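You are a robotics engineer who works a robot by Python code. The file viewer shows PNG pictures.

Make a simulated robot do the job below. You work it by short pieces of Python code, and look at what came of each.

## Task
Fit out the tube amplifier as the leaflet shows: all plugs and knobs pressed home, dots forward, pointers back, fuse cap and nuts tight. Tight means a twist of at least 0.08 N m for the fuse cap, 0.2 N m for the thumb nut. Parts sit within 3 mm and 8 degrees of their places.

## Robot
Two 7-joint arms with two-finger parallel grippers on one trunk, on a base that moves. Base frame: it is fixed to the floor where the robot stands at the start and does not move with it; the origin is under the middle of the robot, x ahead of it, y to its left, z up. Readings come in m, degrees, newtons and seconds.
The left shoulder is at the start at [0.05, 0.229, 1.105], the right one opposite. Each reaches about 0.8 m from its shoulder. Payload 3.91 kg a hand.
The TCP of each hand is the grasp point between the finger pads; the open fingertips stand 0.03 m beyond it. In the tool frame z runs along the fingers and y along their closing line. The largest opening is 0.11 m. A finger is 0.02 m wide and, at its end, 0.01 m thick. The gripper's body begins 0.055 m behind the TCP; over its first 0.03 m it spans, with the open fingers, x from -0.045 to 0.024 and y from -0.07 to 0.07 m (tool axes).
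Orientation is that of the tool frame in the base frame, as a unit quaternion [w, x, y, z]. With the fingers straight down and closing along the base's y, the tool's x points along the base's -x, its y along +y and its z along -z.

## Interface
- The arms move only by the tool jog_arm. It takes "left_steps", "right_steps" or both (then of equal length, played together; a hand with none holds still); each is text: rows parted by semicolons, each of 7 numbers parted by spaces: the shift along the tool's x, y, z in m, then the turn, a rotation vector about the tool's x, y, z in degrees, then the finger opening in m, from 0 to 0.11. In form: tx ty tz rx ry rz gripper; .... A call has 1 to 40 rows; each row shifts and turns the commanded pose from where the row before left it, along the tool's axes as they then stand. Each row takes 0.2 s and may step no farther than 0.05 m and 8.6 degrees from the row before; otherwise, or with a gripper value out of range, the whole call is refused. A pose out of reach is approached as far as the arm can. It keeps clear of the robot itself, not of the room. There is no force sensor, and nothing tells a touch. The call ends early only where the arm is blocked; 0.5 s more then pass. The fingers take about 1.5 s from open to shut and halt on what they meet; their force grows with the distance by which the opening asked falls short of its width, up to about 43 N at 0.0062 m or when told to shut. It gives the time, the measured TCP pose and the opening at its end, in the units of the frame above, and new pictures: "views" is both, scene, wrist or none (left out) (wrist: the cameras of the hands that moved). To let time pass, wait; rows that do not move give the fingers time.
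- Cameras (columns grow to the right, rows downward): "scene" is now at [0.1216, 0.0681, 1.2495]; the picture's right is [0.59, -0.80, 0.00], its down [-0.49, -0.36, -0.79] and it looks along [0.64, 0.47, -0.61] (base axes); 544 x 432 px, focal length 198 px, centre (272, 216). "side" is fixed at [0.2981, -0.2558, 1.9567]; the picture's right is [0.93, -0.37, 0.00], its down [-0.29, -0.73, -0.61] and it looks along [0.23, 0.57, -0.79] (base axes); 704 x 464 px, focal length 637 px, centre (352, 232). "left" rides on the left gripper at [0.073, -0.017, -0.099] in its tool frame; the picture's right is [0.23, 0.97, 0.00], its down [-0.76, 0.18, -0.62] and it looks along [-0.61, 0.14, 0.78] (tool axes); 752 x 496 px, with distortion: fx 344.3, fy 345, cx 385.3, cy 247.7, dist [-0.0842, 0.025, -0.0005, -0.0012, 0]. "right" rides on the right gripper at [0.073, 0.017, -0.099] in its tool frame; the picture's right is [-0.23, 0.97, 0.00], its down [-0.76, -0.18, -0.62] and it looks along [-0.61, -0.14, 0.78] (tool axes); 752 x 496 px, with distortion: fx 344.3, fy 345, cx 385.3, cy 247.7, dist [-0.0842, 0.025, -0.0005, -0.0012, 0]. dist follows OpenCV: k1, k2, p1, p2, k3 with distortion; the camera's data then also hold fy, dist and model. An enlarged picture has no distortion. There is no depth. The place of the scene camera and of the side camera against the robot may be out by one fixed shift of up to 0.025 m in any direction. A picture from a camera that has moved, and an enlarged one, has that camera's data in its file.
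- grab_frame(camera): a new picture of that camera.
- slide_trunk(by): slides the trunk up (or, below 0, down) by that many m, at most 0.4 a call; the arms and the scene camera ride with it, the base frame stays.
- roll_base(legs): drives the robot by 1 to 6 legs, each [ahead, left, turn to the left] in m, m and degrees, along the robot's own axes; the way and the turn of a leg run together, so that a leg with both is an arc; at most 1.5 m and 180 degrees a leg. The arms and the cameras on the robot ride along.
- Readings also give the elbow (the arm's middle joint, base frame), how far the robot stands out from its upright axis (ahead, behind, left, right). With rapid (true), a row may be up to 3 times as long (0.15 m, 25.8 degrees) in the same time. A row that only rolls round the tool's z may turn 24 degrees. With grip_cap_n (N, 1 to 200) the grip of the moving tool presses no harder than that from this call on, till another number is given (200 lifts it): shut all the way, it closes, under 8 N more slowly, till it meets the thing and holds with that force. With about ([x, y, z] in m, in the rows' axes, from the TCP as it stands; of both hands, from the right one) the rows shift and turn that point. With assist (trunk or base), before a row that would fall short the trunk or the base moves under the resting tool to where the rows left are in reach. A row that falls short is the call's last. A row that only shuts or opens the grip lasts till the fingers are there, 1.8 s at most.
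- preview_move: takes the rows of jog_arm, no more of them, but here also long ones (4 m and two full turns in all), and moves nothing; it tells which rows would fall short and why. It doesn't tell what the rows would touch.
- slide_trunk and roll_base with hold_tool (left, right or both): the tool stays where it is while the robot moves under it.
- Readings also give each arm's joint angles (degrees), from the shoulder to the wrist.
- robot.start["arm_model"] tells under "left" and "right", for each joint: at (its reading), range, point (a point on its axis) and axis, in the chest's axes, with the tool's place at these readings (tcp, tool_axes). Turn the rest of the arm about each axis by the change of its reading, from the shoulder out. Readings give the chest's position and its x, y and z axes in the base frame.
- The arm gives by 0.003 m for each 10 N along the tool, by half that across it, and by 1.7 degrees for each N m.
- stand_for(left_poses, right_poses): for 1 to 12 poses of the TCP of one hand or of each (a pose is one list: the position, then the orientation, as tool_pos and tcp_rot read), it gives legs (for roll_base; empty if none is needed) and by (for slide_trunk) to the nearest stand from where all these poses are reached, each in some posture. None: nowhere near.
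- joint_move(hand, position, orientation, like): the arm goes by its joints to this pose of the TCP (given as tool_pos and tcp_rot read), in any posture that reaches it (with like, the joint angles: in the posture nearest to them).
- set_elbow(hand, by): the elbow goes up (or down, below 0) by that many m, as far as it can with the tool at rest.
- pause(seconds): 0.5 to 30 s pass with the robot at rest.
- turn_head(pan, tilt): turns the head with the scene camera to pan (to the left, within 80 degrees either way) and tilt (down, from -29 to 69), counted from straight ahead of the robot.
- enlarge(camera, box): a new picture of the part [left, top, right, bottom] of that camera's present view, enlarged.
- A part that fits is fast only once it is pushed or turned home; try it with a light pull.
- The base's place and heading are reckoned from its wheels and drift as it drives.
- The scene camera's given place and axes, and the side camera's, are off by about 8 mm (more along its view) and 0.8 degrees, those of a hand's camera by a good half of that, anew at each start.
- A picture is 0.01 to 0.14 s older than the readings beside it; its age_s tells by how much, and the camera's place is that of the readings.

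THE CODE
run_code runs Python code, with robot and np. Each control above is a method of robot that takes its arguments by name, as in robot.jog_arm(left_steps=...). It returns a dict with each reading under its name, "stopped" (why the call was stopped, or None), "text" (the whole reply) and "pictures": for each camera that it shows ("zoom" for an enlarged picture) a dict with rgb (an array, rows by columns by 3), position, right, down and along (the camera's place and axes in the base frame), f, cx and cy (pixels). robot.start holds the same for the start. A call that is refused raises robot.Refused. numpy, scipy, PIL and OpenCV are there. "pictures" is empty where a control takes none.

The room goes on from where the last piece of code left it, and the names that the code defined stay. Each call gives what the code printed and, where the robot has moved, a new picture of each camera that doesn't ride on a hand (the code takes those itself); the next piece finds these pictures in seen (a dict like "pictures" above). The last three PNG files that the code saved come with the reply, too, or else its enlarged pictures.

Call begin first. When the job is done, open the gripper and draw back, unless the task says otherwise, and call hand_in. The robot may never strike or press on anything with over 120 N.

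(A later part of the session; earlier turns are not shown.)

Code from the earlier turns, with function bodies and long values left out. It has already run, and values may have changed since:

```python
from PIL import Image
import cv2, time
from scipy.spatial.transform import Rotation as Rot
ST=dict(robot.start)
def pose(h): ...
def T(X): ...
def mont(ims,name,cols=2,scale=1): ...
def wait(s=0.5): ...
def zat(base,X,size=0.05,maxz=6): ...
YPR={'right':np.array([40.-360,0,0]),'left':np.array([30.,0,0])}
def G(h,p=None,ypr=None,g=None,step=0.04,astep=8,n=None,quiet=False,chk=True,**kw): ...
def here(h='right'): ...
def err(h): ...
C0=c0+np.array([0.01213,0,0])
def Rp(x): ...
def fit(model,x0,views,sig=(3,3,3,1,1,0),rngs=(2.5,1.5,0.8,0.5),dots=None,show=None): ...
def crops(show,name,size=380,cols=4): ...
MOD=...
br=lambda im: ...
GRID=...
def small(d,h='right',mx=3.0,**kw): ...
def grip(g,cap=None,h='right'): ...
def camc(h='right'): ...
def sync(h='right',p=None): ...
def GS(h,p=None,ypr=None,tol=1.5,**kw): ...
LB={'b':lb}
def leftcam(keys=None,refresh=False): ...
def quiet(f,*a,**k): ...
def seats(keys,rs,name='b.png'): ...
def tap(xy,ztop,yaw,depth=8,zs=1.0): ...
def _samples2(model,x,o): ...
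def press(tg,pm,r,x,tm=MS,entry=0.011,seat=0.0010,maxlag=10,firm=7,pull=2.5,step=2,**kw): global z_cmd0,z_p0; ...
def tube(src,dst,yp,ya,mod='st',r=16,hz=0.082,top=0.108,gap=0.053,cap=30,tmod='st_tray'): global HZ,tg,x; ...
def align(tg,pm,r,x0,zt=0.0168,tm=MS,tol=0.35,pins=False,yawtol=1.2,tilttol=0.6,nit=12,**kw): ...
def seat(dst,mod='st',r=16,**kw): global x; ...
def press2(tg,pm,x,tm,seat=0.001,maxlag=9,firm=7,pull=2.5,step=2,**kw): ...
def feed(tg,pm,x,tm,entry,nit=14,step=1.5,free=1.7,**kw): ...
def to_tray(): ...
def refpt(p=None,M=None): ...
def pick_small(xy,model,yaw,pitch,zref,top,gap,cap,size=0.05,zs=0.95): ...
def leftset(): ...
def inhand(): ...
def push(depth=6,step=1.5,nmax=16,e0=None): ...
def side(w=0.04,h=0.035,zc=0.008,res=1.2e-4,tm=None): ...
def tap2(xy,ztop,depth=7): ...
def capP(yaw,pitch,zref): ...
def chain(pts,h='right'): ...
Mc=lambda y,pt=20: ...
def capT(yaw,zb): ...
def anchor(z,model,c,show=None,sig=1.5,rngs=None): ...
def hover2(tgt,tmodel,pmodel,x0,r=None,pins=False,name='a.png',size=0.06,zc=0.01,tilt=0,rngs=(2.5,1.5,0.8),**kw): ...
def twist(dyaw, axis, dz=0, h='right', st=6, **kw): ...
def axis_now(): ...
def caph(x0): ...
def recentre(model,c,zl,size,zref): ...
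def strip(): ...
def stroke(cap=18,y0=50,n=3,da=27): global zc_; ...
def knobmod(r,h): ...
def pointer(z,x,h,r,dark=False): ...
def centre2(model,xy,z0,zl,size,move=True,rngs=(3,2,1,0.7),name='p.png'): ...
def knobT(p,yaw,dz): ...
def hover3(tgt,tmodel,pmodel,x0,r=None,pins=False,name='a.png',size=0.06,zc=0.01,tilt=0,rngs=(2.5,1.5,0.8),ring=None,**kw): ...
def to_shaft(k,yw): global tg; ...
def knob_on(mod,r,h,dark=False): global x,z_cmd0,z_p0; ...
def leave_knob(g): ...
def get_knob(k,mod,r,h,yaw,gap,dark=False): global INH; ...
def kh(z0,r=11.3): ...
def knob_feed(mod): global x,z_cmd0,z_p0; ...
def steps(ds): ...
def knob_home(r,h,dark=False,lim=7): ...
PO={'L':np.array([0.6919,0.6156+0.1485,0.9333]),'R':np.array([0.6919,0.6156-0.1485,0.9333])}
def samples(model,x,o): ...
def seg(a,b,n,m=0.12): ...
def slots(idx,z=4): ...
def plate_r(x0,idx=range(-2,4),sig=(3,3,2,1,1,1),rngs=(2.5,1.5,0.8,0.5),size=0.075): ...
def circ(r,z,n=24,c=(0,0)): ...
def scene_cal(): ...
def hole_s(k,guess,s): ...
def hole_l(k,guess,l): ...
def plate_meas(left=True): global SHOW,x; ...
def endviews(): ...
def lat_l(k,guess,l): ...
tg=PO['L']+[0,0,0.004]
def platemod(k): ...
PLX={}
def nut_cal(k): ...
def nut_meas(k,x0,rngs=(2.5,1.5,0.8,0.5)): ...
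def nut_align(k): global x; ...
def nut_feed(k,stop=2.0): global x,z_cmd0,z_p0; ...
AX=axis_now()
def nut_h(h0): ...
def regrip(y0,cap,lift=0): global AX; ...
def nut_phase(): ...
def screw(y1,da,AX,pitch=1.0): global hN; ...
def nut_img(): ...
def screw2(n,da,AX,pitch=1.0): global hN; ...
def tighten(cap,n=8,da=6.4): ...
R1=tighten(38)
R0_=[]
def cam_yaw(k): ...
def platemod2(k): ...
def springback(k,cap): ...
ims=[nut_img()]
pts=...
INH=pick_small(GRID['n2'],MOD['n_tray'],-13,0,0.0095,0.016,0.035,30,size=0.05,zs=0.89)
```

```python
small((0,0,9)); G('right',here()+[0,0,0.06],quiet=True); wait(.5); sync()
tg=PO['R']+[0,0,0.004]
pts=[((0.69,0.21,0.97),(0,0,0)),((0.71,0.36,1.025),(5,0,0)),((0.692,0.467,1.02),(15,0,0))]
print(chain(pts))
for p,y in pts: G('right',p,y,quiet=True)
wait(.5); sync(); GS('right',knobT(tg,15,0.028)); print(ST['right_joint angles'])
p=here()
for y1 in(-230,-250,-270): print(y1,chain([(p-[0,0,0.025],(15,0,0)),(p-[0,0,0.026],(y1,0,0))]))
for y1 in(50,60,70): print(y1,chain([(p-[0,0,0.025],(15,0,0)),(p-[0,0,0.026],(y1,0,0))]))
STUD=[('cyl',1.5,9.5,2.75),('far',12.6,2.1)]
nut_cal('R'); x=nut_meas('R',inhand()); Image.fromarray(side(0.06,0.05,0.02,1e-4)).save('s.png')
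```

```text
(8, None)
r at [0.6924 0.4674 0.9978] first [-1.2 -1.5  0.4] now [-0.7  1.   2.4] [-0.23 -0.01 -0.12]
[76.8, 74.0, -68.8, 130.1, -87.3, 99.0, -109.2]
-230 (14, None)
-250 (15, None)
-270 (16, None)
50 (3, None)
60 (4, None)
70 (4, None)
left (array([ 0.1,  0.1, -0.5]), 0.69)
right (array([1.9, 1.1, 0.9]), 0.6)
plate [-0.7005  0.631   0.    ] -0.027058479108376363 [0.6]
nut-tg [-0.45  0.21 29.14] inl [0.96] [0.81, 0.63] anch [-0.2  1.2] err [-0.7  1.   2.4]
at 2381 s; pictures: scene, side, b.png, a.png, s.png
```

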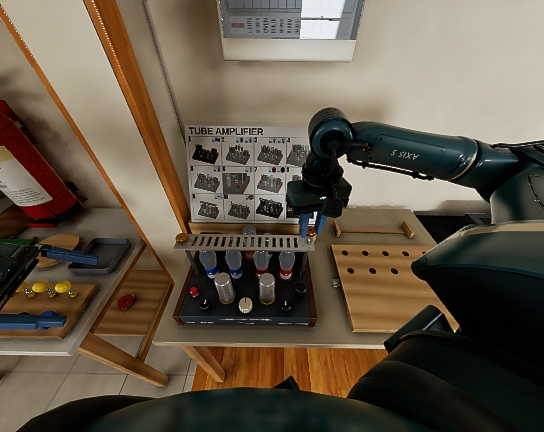

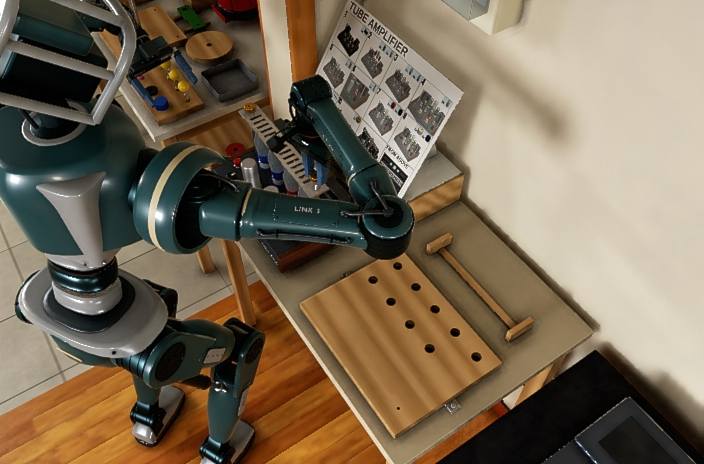

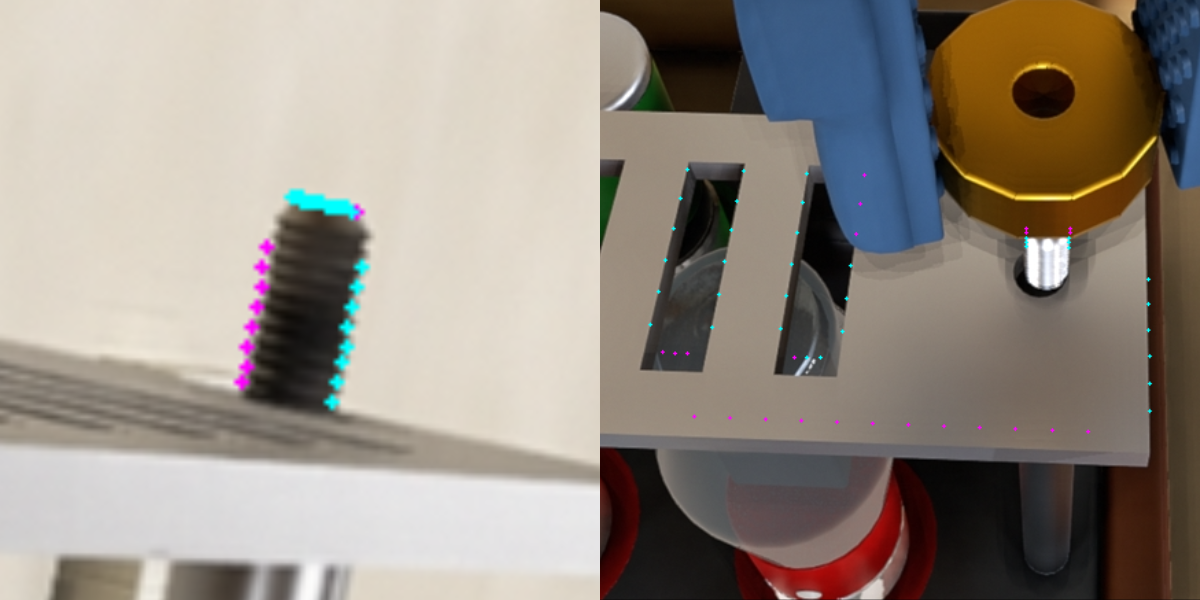

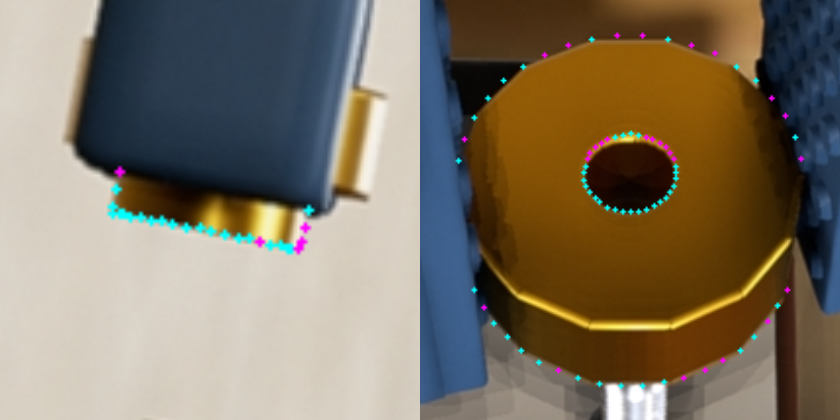

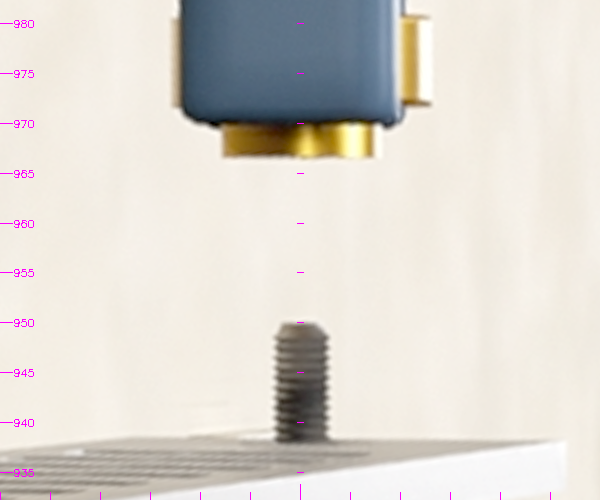

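```python
LB['b'].o=LB['b'].o-0.00025*np.array([-0.957,-0.291,0])
show=[]; b=camc(); z=zat(b,tg+[0,0,0.006],0.085); xs,i=fit([('cyl',1.5,7,2.85)],tg,[z],sig=(0,1.5,0,0,0,0),rngs=(1.5,1,0.6),show=show); z.o=z.o-(xs[:3]-tg); print((xs[:3]-tg)*1e3,i)
xx,inl=fit(platemod('R'),tg,[z],sig=(1,1,0,0,0,0.1),rngs=(2,1.2,0.7),show=show); PLX['R']=xx; print('plate',(xx[:3]-tg)*1e3,xx[5],inl); crops(show,'b.png',600)
assert inl[0]>0.8 and i[0]>0.7
x=nut_meas('R',inhand()); nut_align('R'); nut_feed('R',stop=2.2); Image.fromarray(side(0.05,0.035,0.012,1e-4)).save('s.png')
```

```text
[0.     1.0654 0.    ] [1.0]
plate [-0.8579  0.817   0.    ] 0.0006988703679377811 [0.96]
nut-tg [-0.21  0.41 29.26] inl [0.96] [0.85, 0.62] anch [-0.   1.1] err [-0.7  1.   2.4]
nut-tg [-0.67 -0.36 17.8 ] inl [0.83] [0.88, 0.86] anch [-0.7  0.2] err [-0.2  0.4  2.9]
nut-tg [-0.57  0.51 16.7 ] inl [0.92] [0.88, 0.79] anch [-0.2  0.3] err [-1.2  0.9  4. ]
nut-tg [ 0.33  0.82 14.53] inl [0.92] [0.88, 0.63] anch [-0.3  0.2] err [-1.5  2.   3.3]
nut-tg [-0.61  0.59 14.37] inl [0.9] [0.88, 0.59] anch [0.6 0.4] err [-1.1  1.3  3.9]
nut-tg [ 0.47 -0.6  15.26] inl [0.92] [0.88, 0.84] anch [ 0.1 -0.1] err [-1.2  0.6  5. ]
nut-tg [-0.53  0.45 14.08] inl [0.88] [0.88, 0.67] anch [0.  0.9] err [-1.9  2.   5. ]
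nut-tg [ 0.5   0.45 14.99] inl [0.92] [0.88, 0.79] anch [ 0.7 -0.2] err [0.  1.8 5. ]
nut-tg [-0.56 -0.65 13.8 ] inl [0.9] [0.88, 0.57] anch [-0.3  0.3] err [-2.1  1.9  4.5]
nut-tg [ 0.51 -0.68 13.64] inl [0.9] [0.88, 0.61] anch [0.7 0.4] err [-0.7  1.3  3.4]
lag 0.0
nut-tg [-0.51  0.47 12.49] inl [0.85] [0.73, 0.5] anch [-0.3 -0.3] err [-1.6  0.7  3. ]
lag 0.1
nut-tg [-0.09  0.01 12.29] inl [0.88] [0.85, 0.76] anch [ 0.5 -0.3] err [-1.1  2.1  3.9]
lag 1.2
nut-tg [ 0.87  0.05 10.81] inl [0.85] [0.88, 0.59] anch [0.9 0.5] err [0.5 2.7 4.5]
lag 1.1
nut-tg [-1.27 -0.01 11.34] inl [0.85] [0.77, 0.61] anch [ 0.1 -0.1] err [-1.6  0.   3.8]
lag 2.9
at 2396 s; pictures: scene, side, b.png, a.png, s.png
```

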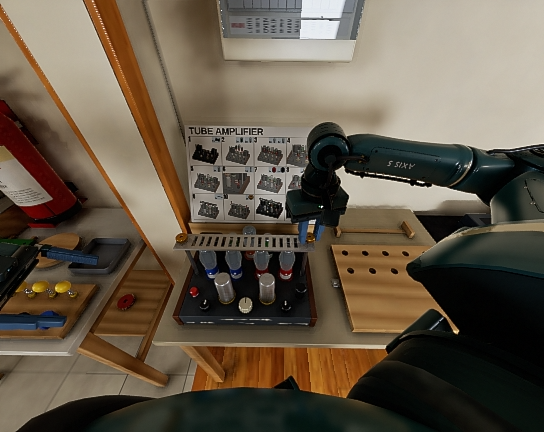

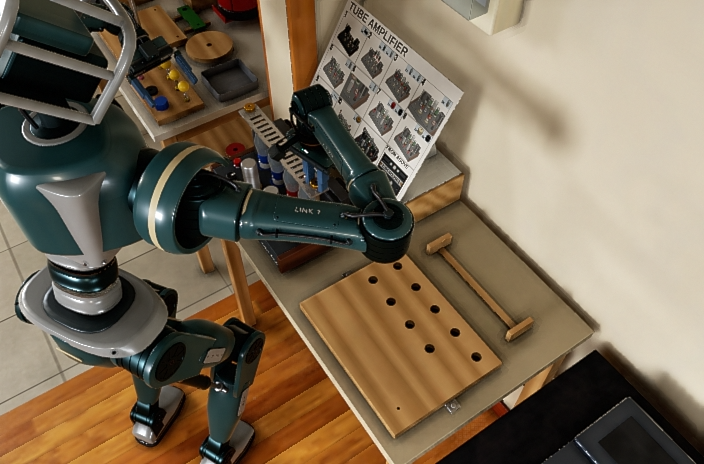

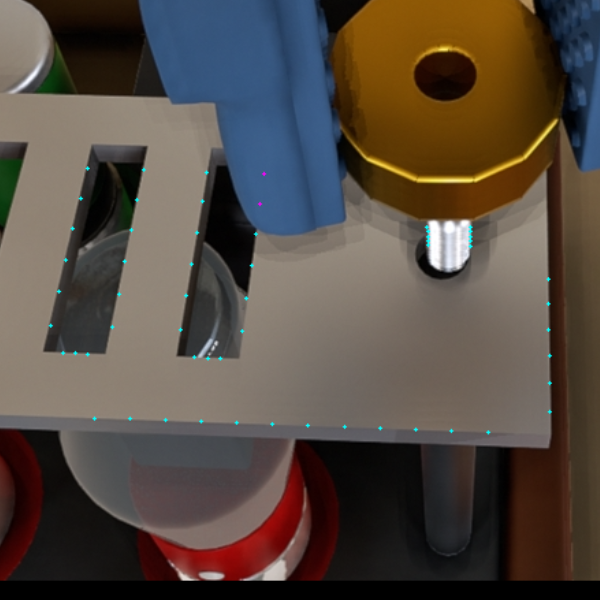

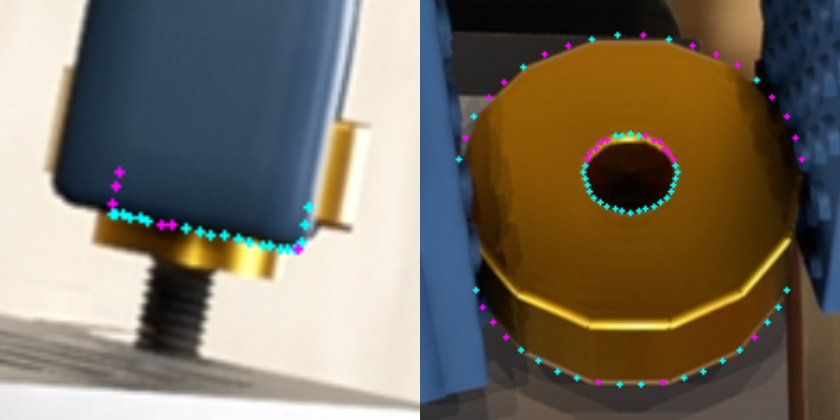

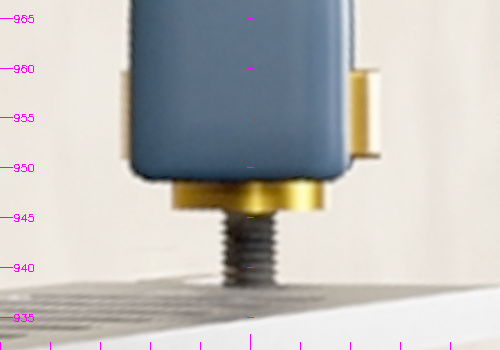

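```python
x=nut_meas('R',tg+[0,0,0.0084],rngs=(1.2,0.8,0.5)); z_cmd0=here()[2]; z_p0=x[2]
for it in range(8):
    e=(x[:2]-tg[:2])*1e3; lag=(x[2]-z_p0-(here()[2]-z_cmd0))*1e3; print('lag %.1f'%lag)
    if lag>2.0: break
    small([*(-0.5*e),-1.3]); wait(.5); x=nut_meas('R',np.r_[tg[:2],max(x[2]-0.0012,tg[2]+0.0044)],rngs=(1.5,0.8,0.5))
Image.fromarray(side(0.05,0.035,0.012,1e-4)).save('s.png'); print(nut_h((x[2]-tg[2])*1e3)[:2],nut_h.dz)
```

```text
nut-tg [-0.28  0.07  8.64] inl [0.85] [0.88, 0.82] anch [ 0.1 -0.1] err [-1.6  0.   3.8]
lag 0.0
nut-tg [0.72 0.16 7.59] inl [0.85] [0.77, 0.78] anch [-0.   1.2] err [-0.7  2.4  3.9]
lag 0.2
nut-tg [-0.32  0.06  6.4 ] inl [0.79] [0.77, 0.78] anch [-0.9  1.5] err [0.  2.6 3. ]
lag 0.4
nut-tg [-0.31  0.42  4.8 ] inl [0.88] [0.77, 0.67] anch [ 0.3 -0. ] err [-0.7  2.   3.4]
lag 0.1
nut-tg [-0.2   0.35  4.75] inl [0.88] [0.77, 0.75] anch [ 0.3 -0. ] err [-0.8  2.2  4.7]
lag 1.3
nut-tg [0.31 0.39 4.57] inl [0.88] [0.77, 0.71] anch [ 0.3 -0. ] err [-0.9  2.4  6. ]
lag 2.4
(np.float64(3.8247488584746137), 0.8) 0.6567799203085478
at 2401 s; pictures: scene, side, a.png, s.png
```

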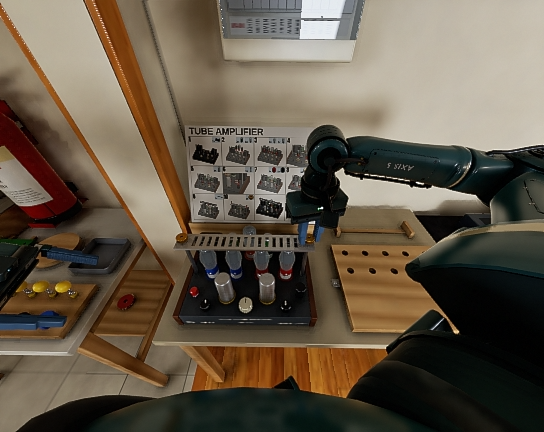

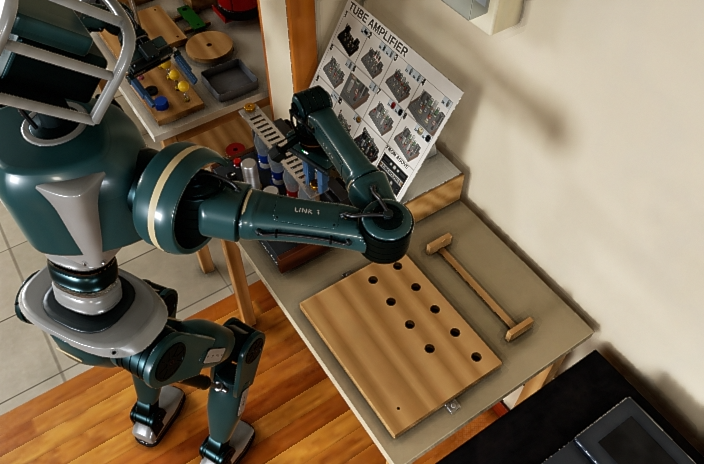

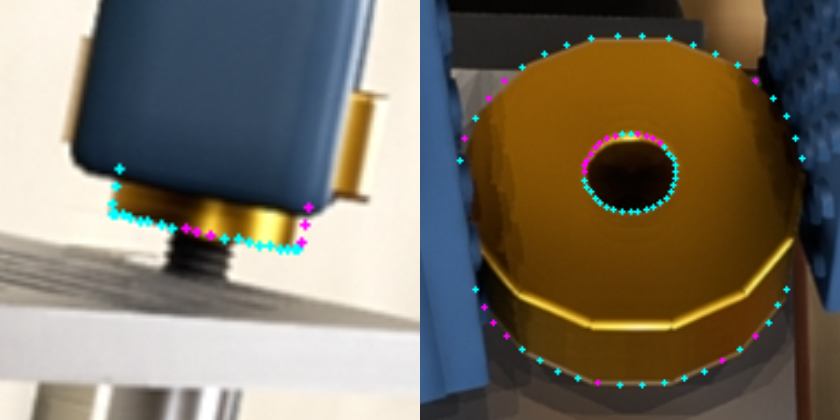

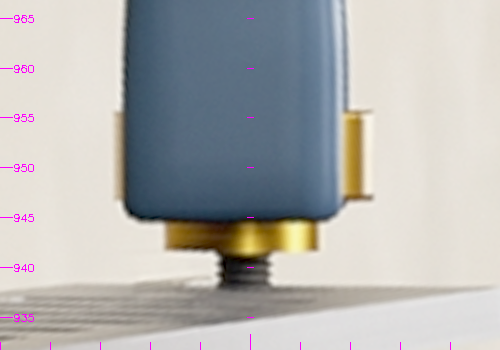

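```python
hN=3.85; AX=axis_now(); screw(-255,67.5,AX); print(ST['right_joint angles'])
regrip(53.6,24,lift=2.3); small((0,0,-0.8)); screw(-255,103,AX)
```

```text
-52: h3.67(0.8) e[-1.0, 1.2, 6.3] r[0.2, 0.0, 0.3] g24.8 phase -1.5 slip -0.2 (0.11)
-120: h3.47(0.8) e[-1.6, 3.6, 5.6] r[0.1, 0.2, 0.5] g24.8 phase 7.3 slip -1.0 (0.10)
-187: h3.31(0.8) e[-2.2, 2.9, 5.4] r[-0.0, -0.1, 0.1] g24.8 phase -7.5 slip 0.2 (0.12)
-255: h3.18(0.8) e[-1.6, 2.0, 5.8] r[0.2, -0.1, 0.6] g24.8 phase 1.6 slip -0.4 (0.08)
[68.6, 74.4, -66.7, 130.8, -92.7, 95.5, 159.6]
gap 0.0374
off [ 0.6 -0.1 -0.6] [0.8]
gap 0.0247
(array([-1.4,  1.8,  4. ]), array([0.17, 0.19, 0.48]))
-49: h2.78(0.8) e[-2.0, 1.0, 4.6] r[-0.1, 0.3, 0.4] g25.0 phase 2.2 slip -0.7 (0.07)
-152: h2.51(0.8) e[-2.7, 2.1, 5.1] r[0.0, 0.5, 0.6] g25.0 phase 2.4 slip -0.4 (0.08)
-255: h2.32(0.8) e[-1.7, 2.5, 5.0] r[-0.0, 0.2, 0.4] g25.0 phase 5.3 slip 2.2 (0.11)
at 2440 s; pictures: scene, side, p.png, s.png
```

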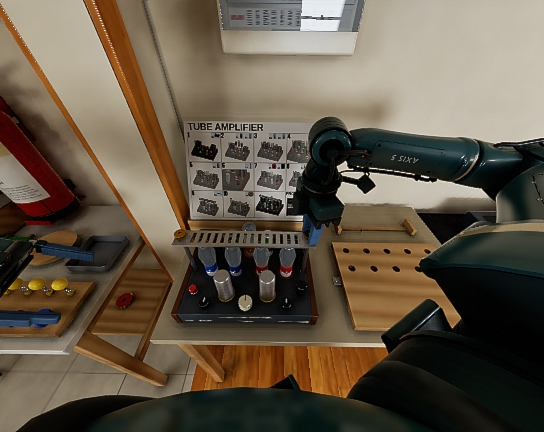

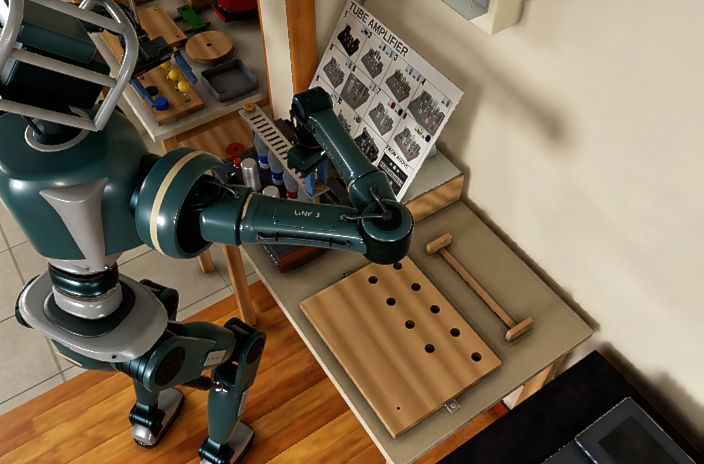

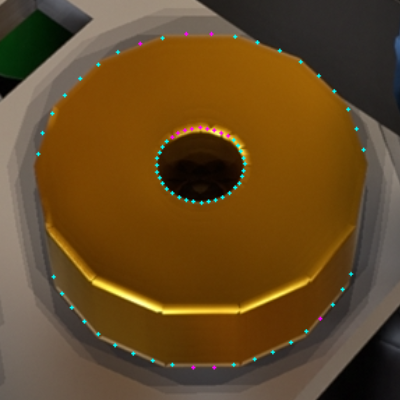

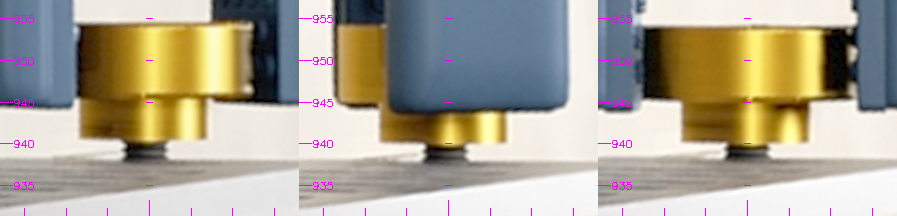

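```python
for i in range(3):
    regrip(53.6,24,lift=0.8); small((0,0,-0.6)); screw(-255,103 if i<2 else 62,AX)
print(ST['chest position'])
```

```text
gap 0.0378
off [ 0.   1.4 -1.2] [0.74]
off [ 0.2  0.4 -0.6] [0.8]
gap 0.0253
(array([-1.1,  1.1,  5.5]), array([0.07, 0.15, 0.23]))
-49: h1.96(0.8) e[-0.9, -0.3, 6.0] r[-0.0, 0.0, 0.2] g25.3 phase 5.3 slip -1.9 (0.09)
-152: h1.68(0.8) e[-2.7, 0.4, 5.8] r[-0.2, 0.4, 0.6] g25.3 phase 4.6 slip -2.4 (0.11)
-255: h1.41(0.8) e[-2.4, 1.5, 5.8] r[0.2, 0.0, 0.2] g25.3 phase 5.1 slip -2.2 (0.11)
gap 0.038
off [-0.4  0.5 -0.6] [0.87]
gap 0.0248
(array([-2. ,  1.4,  6.1]), array([-0.08,  0.21,  0.48]))
-49: h1.24(0.9) e[-1.1, 0.9, 6.3] r[0.2, 0.1, 0.5] g24.8 phase 5.2 slip 0.0 (0.08)
-152: h0.99(0.7) e[-2.7, -0.4, 6.2] r[-0.4, 0.2, -0.1] g24.8 phase 6.3 slip 1.2 (0.13)
-255: h0.47(0.8) e[-3.1, 0.4, 6.7] r[-0.1, 0.2, 0.3] g24.8 phase 7.0 slip 1.7 (0.11)
gap 0.0377
off [-1.2 -0.6 -3. ] [0.93]
off [-1.5 -0.1  1. ] [0.96]
off [ 0.5 -0.1 -0.1] [0.95]
gap 0.025
(array([-0.9,  1. ,  6.5]), array([-0.19,  0.17,  0.32]))
-8: h0.27(1.0) e[-1.4, 0.5, 7.0] r[-0.1, -0.1, 0.4] g25.0 phase -2.3 slip 0.6 (0.04)
-70: h0.10(1.0) e[-1.8, 0.4, 7.0] r[0.1, 0.1, 0.5] g25.0 phase 11.6 slip -0.7 (0.08)
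-132: h0.03(0.9) e[-1.7, 0.9, 7.1] r[0.2, 0.3, 0.2] g24.9 phase 2.7 slip 0.9 (0.12)
-194: h-0.03(1.0) e[-1.4, 1.5, 7.2] r[0.1, 0.1, 0.4] g24.9 phase -4.3 slip 4.5 (0.07)
-255: h-0.01(0.9) e[-0.5, 0.6, 7.3] r[-0.2, -0.2, 0.2] g24.8 phase -5.2 slip 12.8 (0.14)
[0.1379, 0.5919, 1.153]
at 2525 s; pictures: scene, side, p.png, s.png
```

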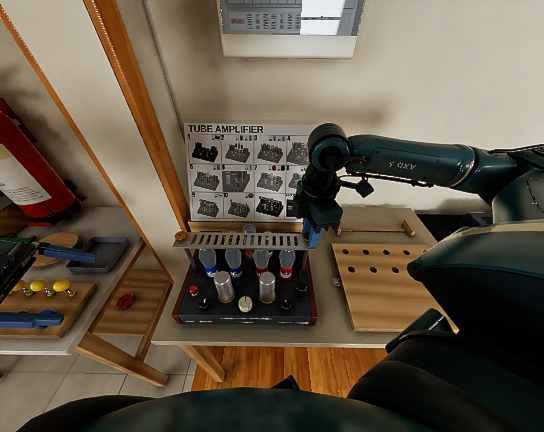

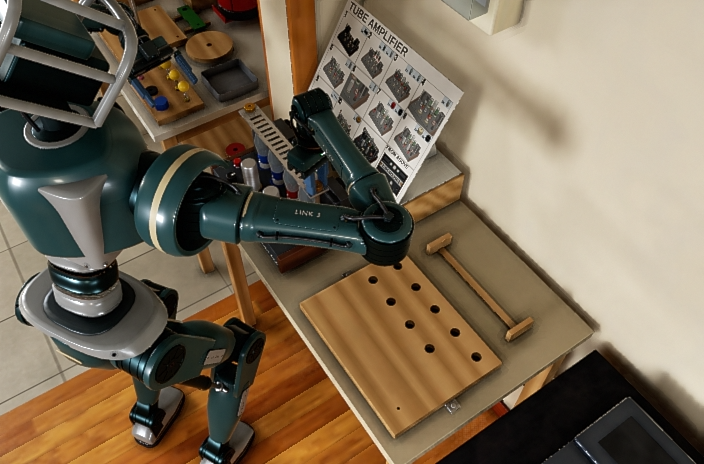

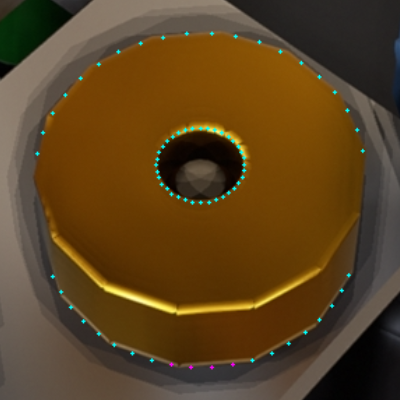

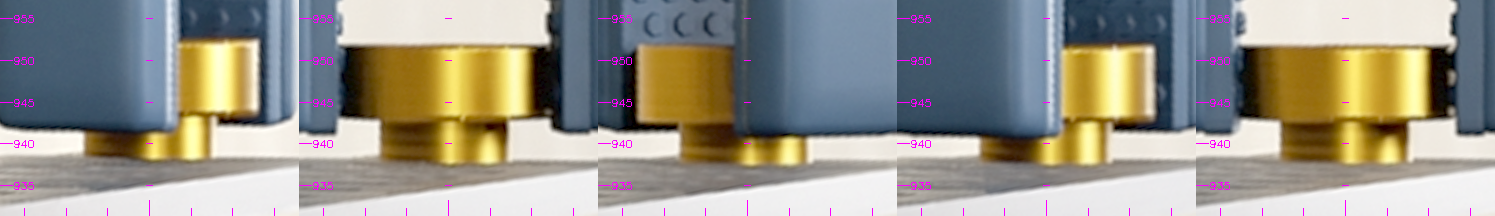

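```python
hN=0.3
regrip(-105,200,lift=0.5)
ims=[nut_img()]
for j in range(9):
    twist(-16,AX,0,st=4); e=err('right'); ph,am=nut_phase(); print('%d r%.2f g%.1f phase %.1f (%.2f)'%(YPR['right'][0],e[1][2],ST['right_finger_gap']*1e3,ph,am),e[0]); ims.append(nut_img())
mont(ims,'p.png',5)
twist(-8,AX,0,st=4); springback('R',200)
```

```text
gap 0.0376
off [ 0.9  2.8 -0.1] [0.74]
off [-0.2  0.6 -1.3] [0.71]
off [-0.1 -0.6  0.7] [0.79]
gap 0.0246
(array([-2.2, -1.5,  7.7]), array([-0.22,  0.14,  0.09]))
-121 r0.61 g24.6 phase 6.0 (0.11) [-2.3 -1.5  7.6]
-137 r0.96 g24.6 phase -8.6 (0.13) [-2.4 -1.6  7.6]
-153 r0.68 g24.6 phase 0.4 (0.10) [-2.4 -0.1  8. ]
-169 r0.71 g24.6 phase 9.6 (0.16) [-2.6 -0.1  8. ]
-185 r0.73 g24.5 phase -2.7 (0.07) [-4.  -1.7  8.6]
-201 r0.79 g24.5 phase -4.9 (0.15) [-2.5  0.7  8.4]
-217 r0.68 g24.8 phase -4.9 (0.05) [-2.   1.   8.4]
-233 r0.67 g24.7 phase -9.7 (0.15) [-1.8  1.3  8.3]
-249 r0.70 g24.3 phase -11.5 (0.14) [-3.1  1.4  8. ]
spring-back [-0.13 -0.4   0.59] 0.64 0.67 reading 0.73 -> 0.35 N m
at 2547 s; pictures: scene, side, p.png
```

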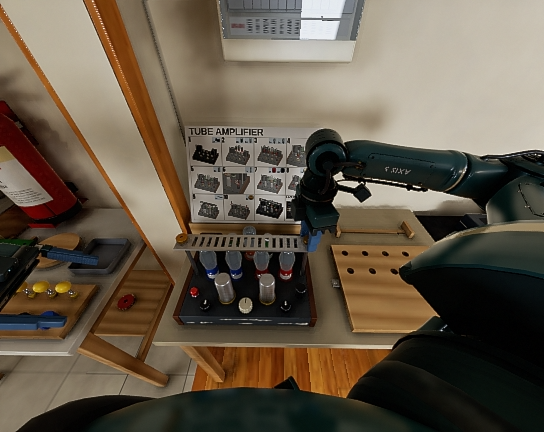

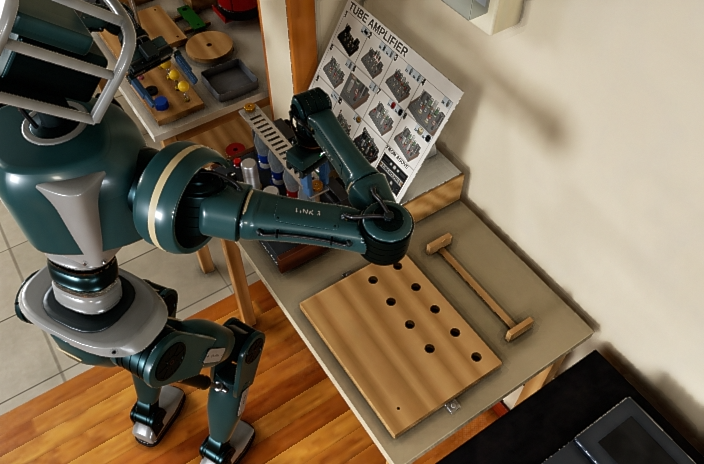

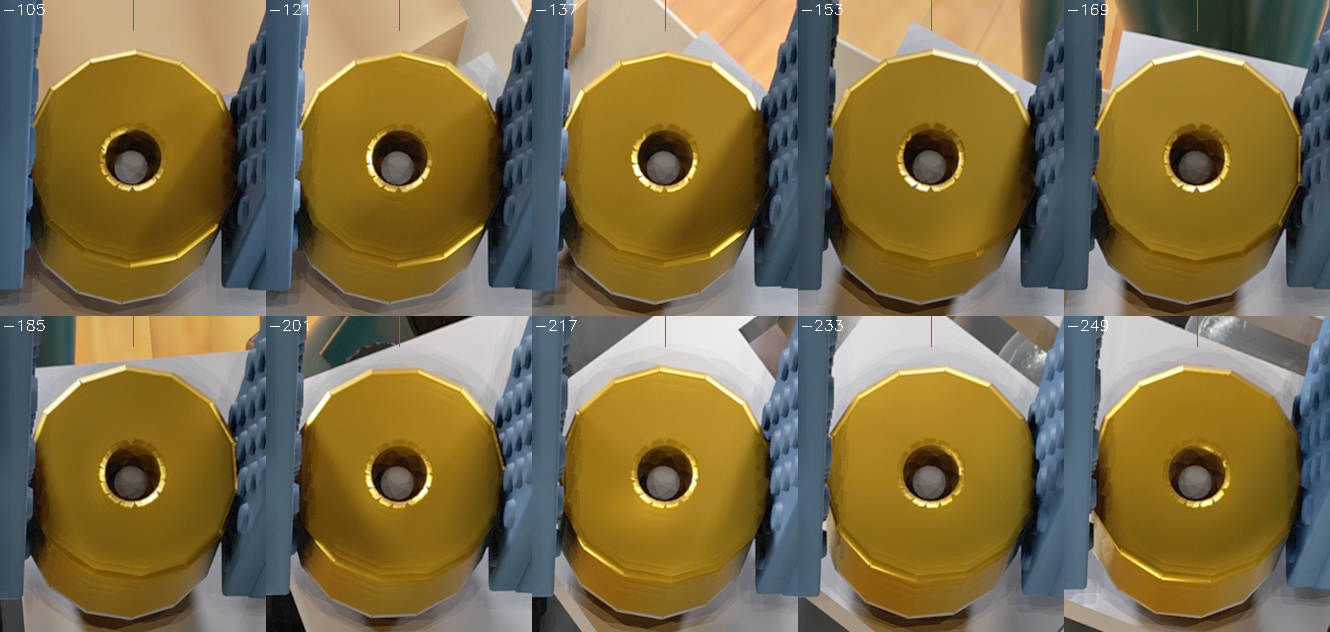

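```python
small((0,0,18)); G('right',here()+[0,0,0.04],quiet=True); wait(.5); sync()
G('right',(0.692,0.48,1.035),(0,0,0),g=0.11,quiet=True)
print(chain([((0.62,0.60,1.03),(0,0,0)),((0.585,0.615,1.0),(0,12,0))]))
G('right',(0.62,0.60,1.03),quiet=True); G('right',(0.585,0.615,1.0),(0,12,0),quiet=True); wait(.5)
b=camc(); z=zat(b,C0+[-0.02,0,0.03],0.19); Image.fromarray(br(cv2.resize(np.ascontiguousarray(np.rot90(z.rgb,2)),None,fx=1.6,fy=1.6))).save('p.png')
r=robot.enlarge(camera='scene',box=[160,205,330,340]); Image.fromarray(cv2.resize(r['pictures']['zoom']['rgb'],None,fx=2,fy=2)).save('a.png')
l=leftcam(); z=zat(l,C0+[0,0.03,0.05],0.2); Image.fromarray(br(cv2.resize(np.ascontiguousarray(np.rot90(z.rgb,2)),None,fx=1.6,fy=1.6))).save('s.png')
```

```text
(4, None)
at 2561 s; pictures: scene, side, p.png, a.png, s.png
```

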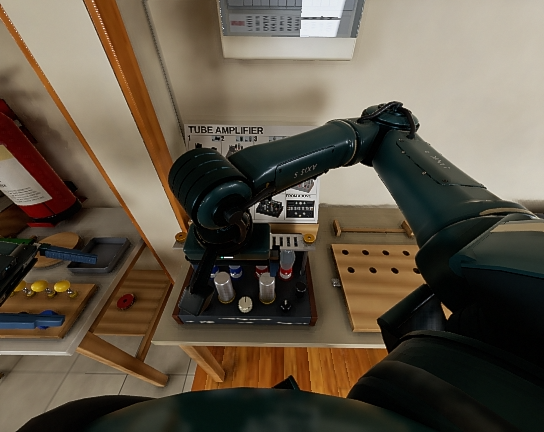

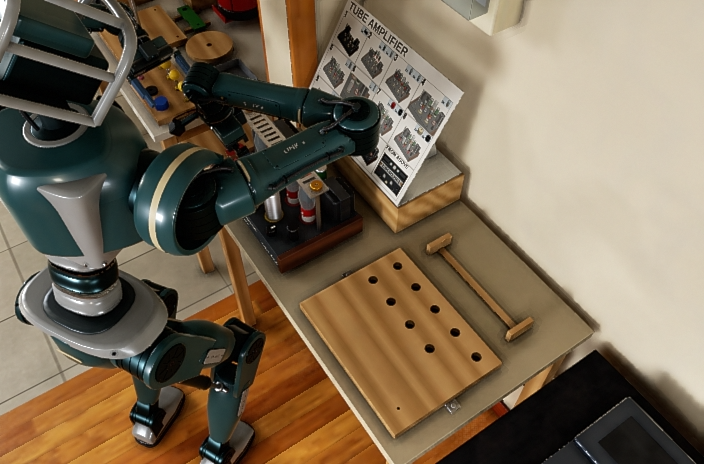

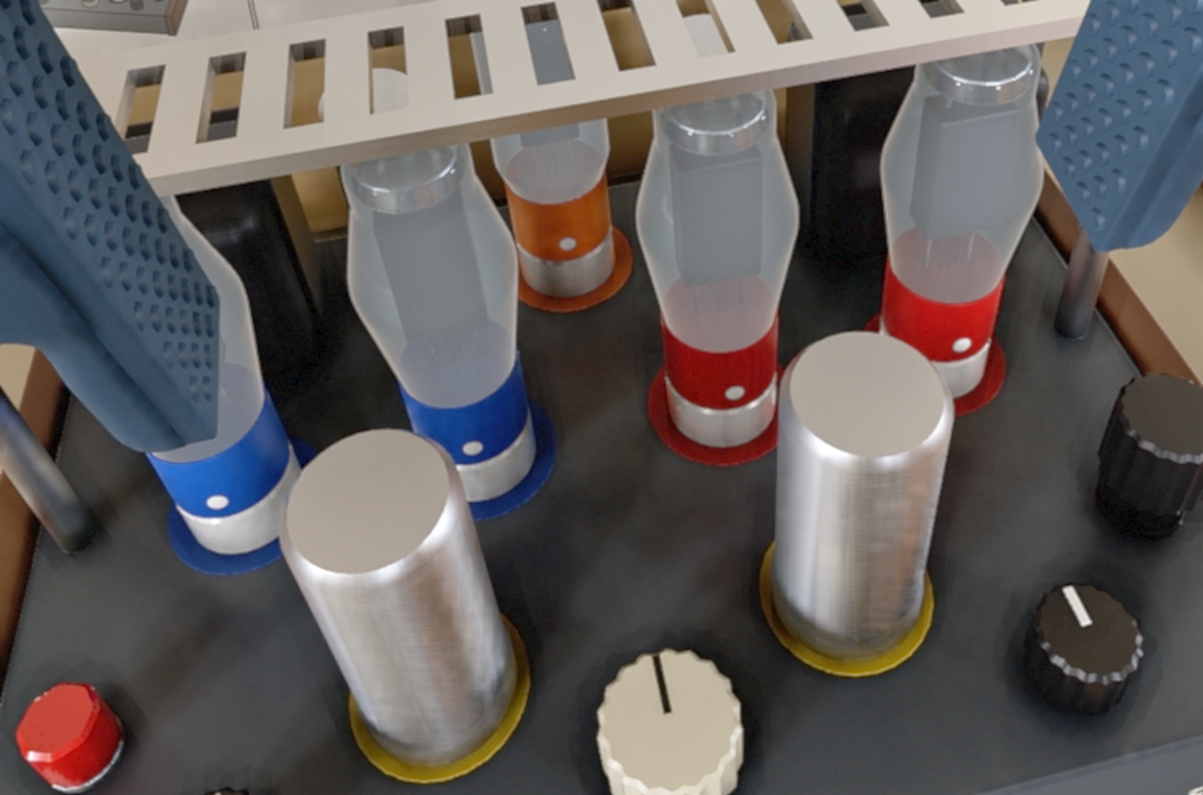

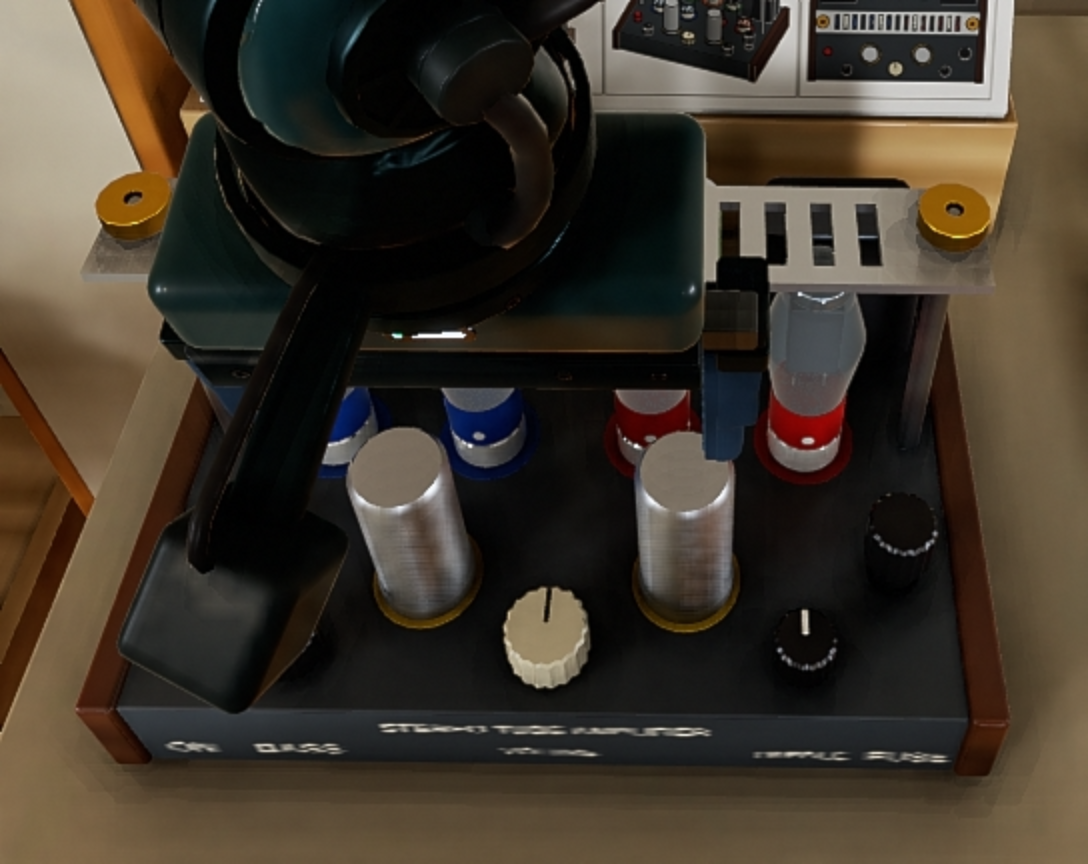

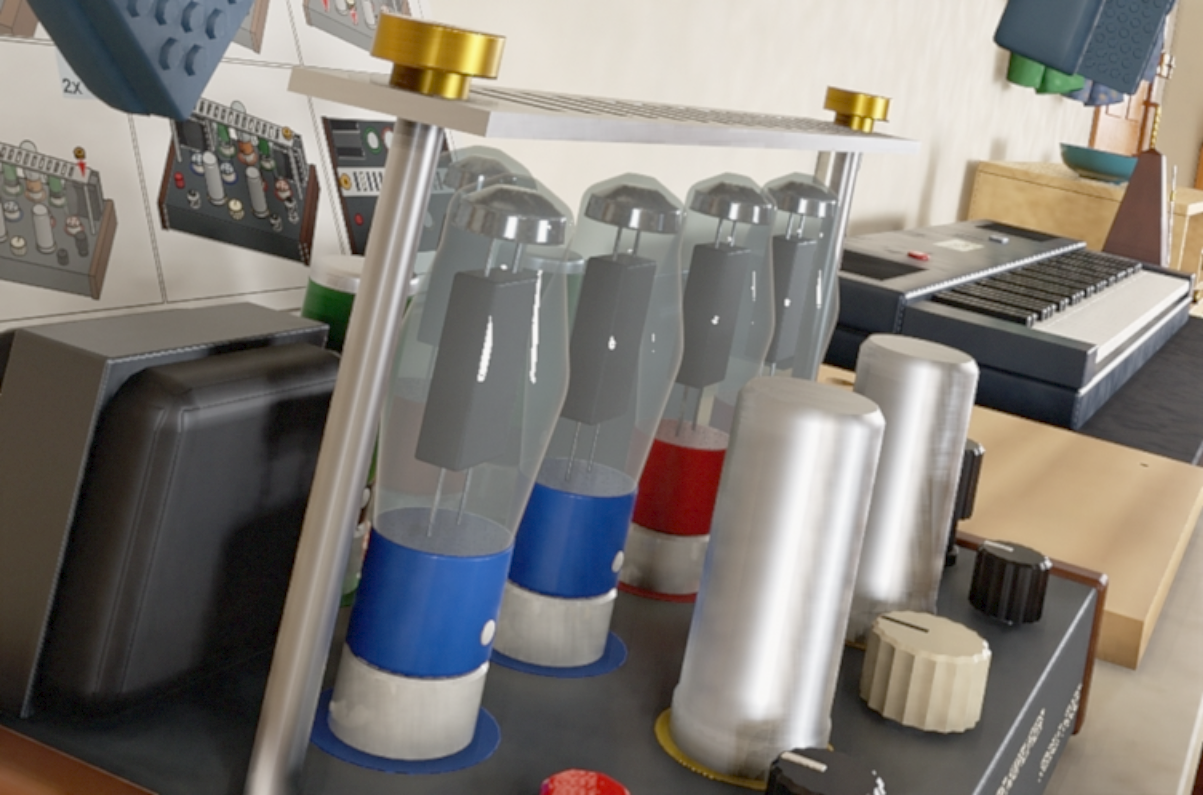

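```python
pts=[((0.62,0.58,1.04),(0,0,0)),((0.68,0.40,1.04),(0,0,0)),((0.66,0.20,1.02),(-20,0,0))]
print(chain(pts))
for p,y in pts: G('right',p,y,quiet=True)
G('left',here('left')+[-0.05,0.03,0.04],quiet=True); wait(1.0)
print(ST['right_finger_gap'],ST['left_finger_gap'],T(pose('right')[0]),T(pose('left')[0]))
r=robot.enlarge(camera='scene',box=[160,205,330,340]); Image.fromarray(br(cv2.resize(r['pictures']['zoom']['rgb'],None,fx=2,fy=2))).save('a.png')
r=robot.enlarge(camera='side',box=[190,90,400,280]); Image.fromarray(br(cv2.resize(r['pictures']['zoom']['rgb'],None,fx=1.6,fy=1.6))).save('s.png')
```

```text
(10, None)
0.1097 0.1099 [0.6574 0.1971 1.021 ] [0.5108 0.9567 1.0069]
at 2567 s; pictures: scene, side, a.png, s.png
```

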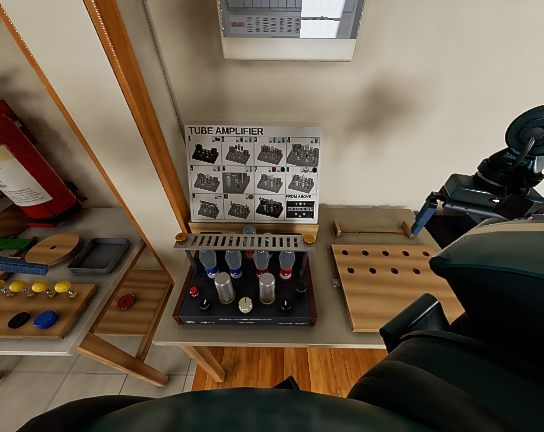

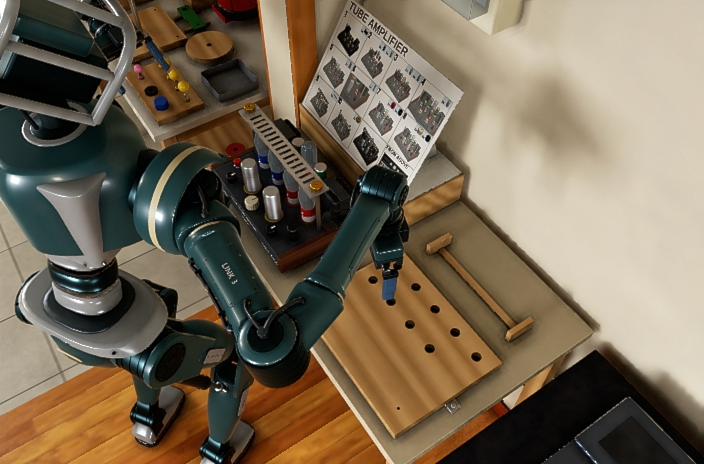

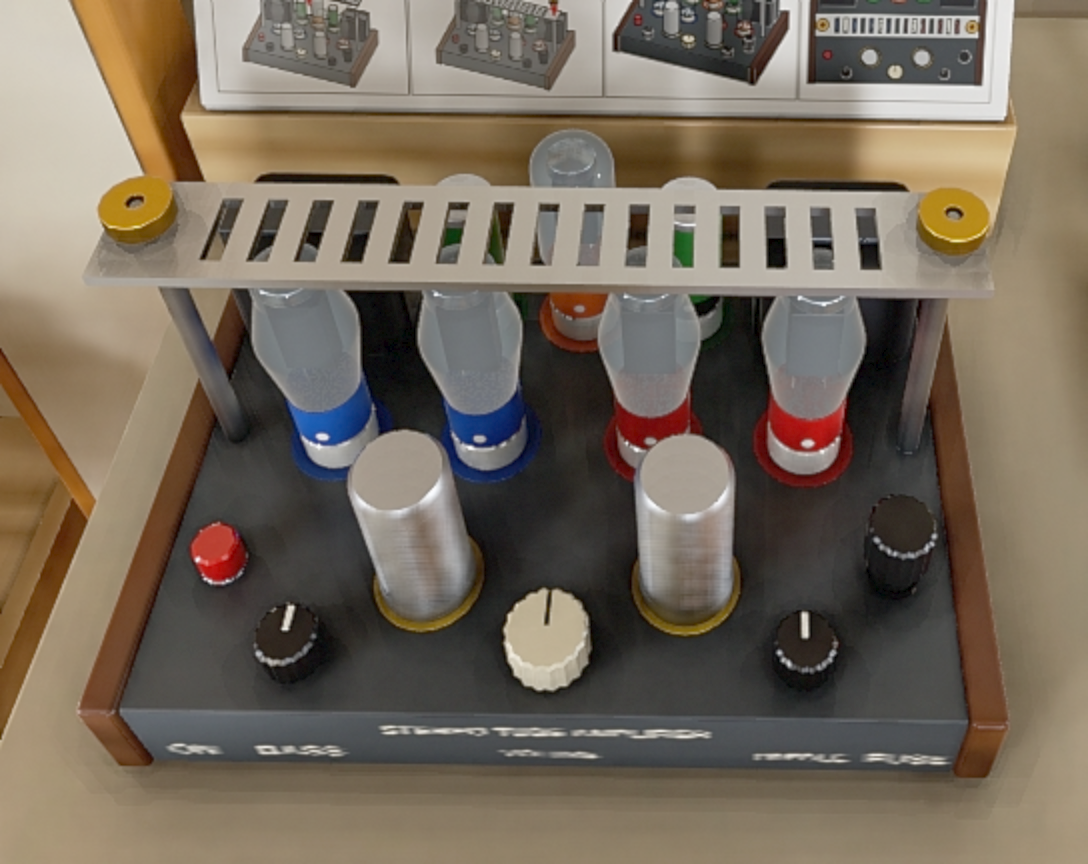

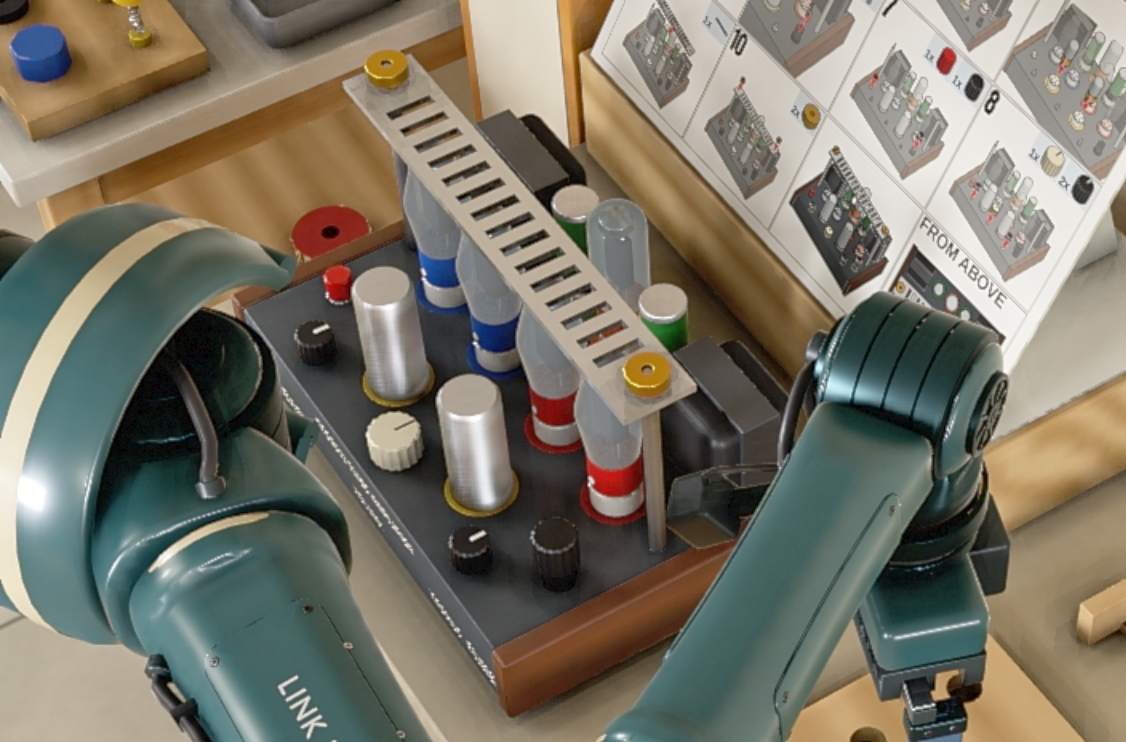

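Request:
hand_in()

```text
Handed in.
```

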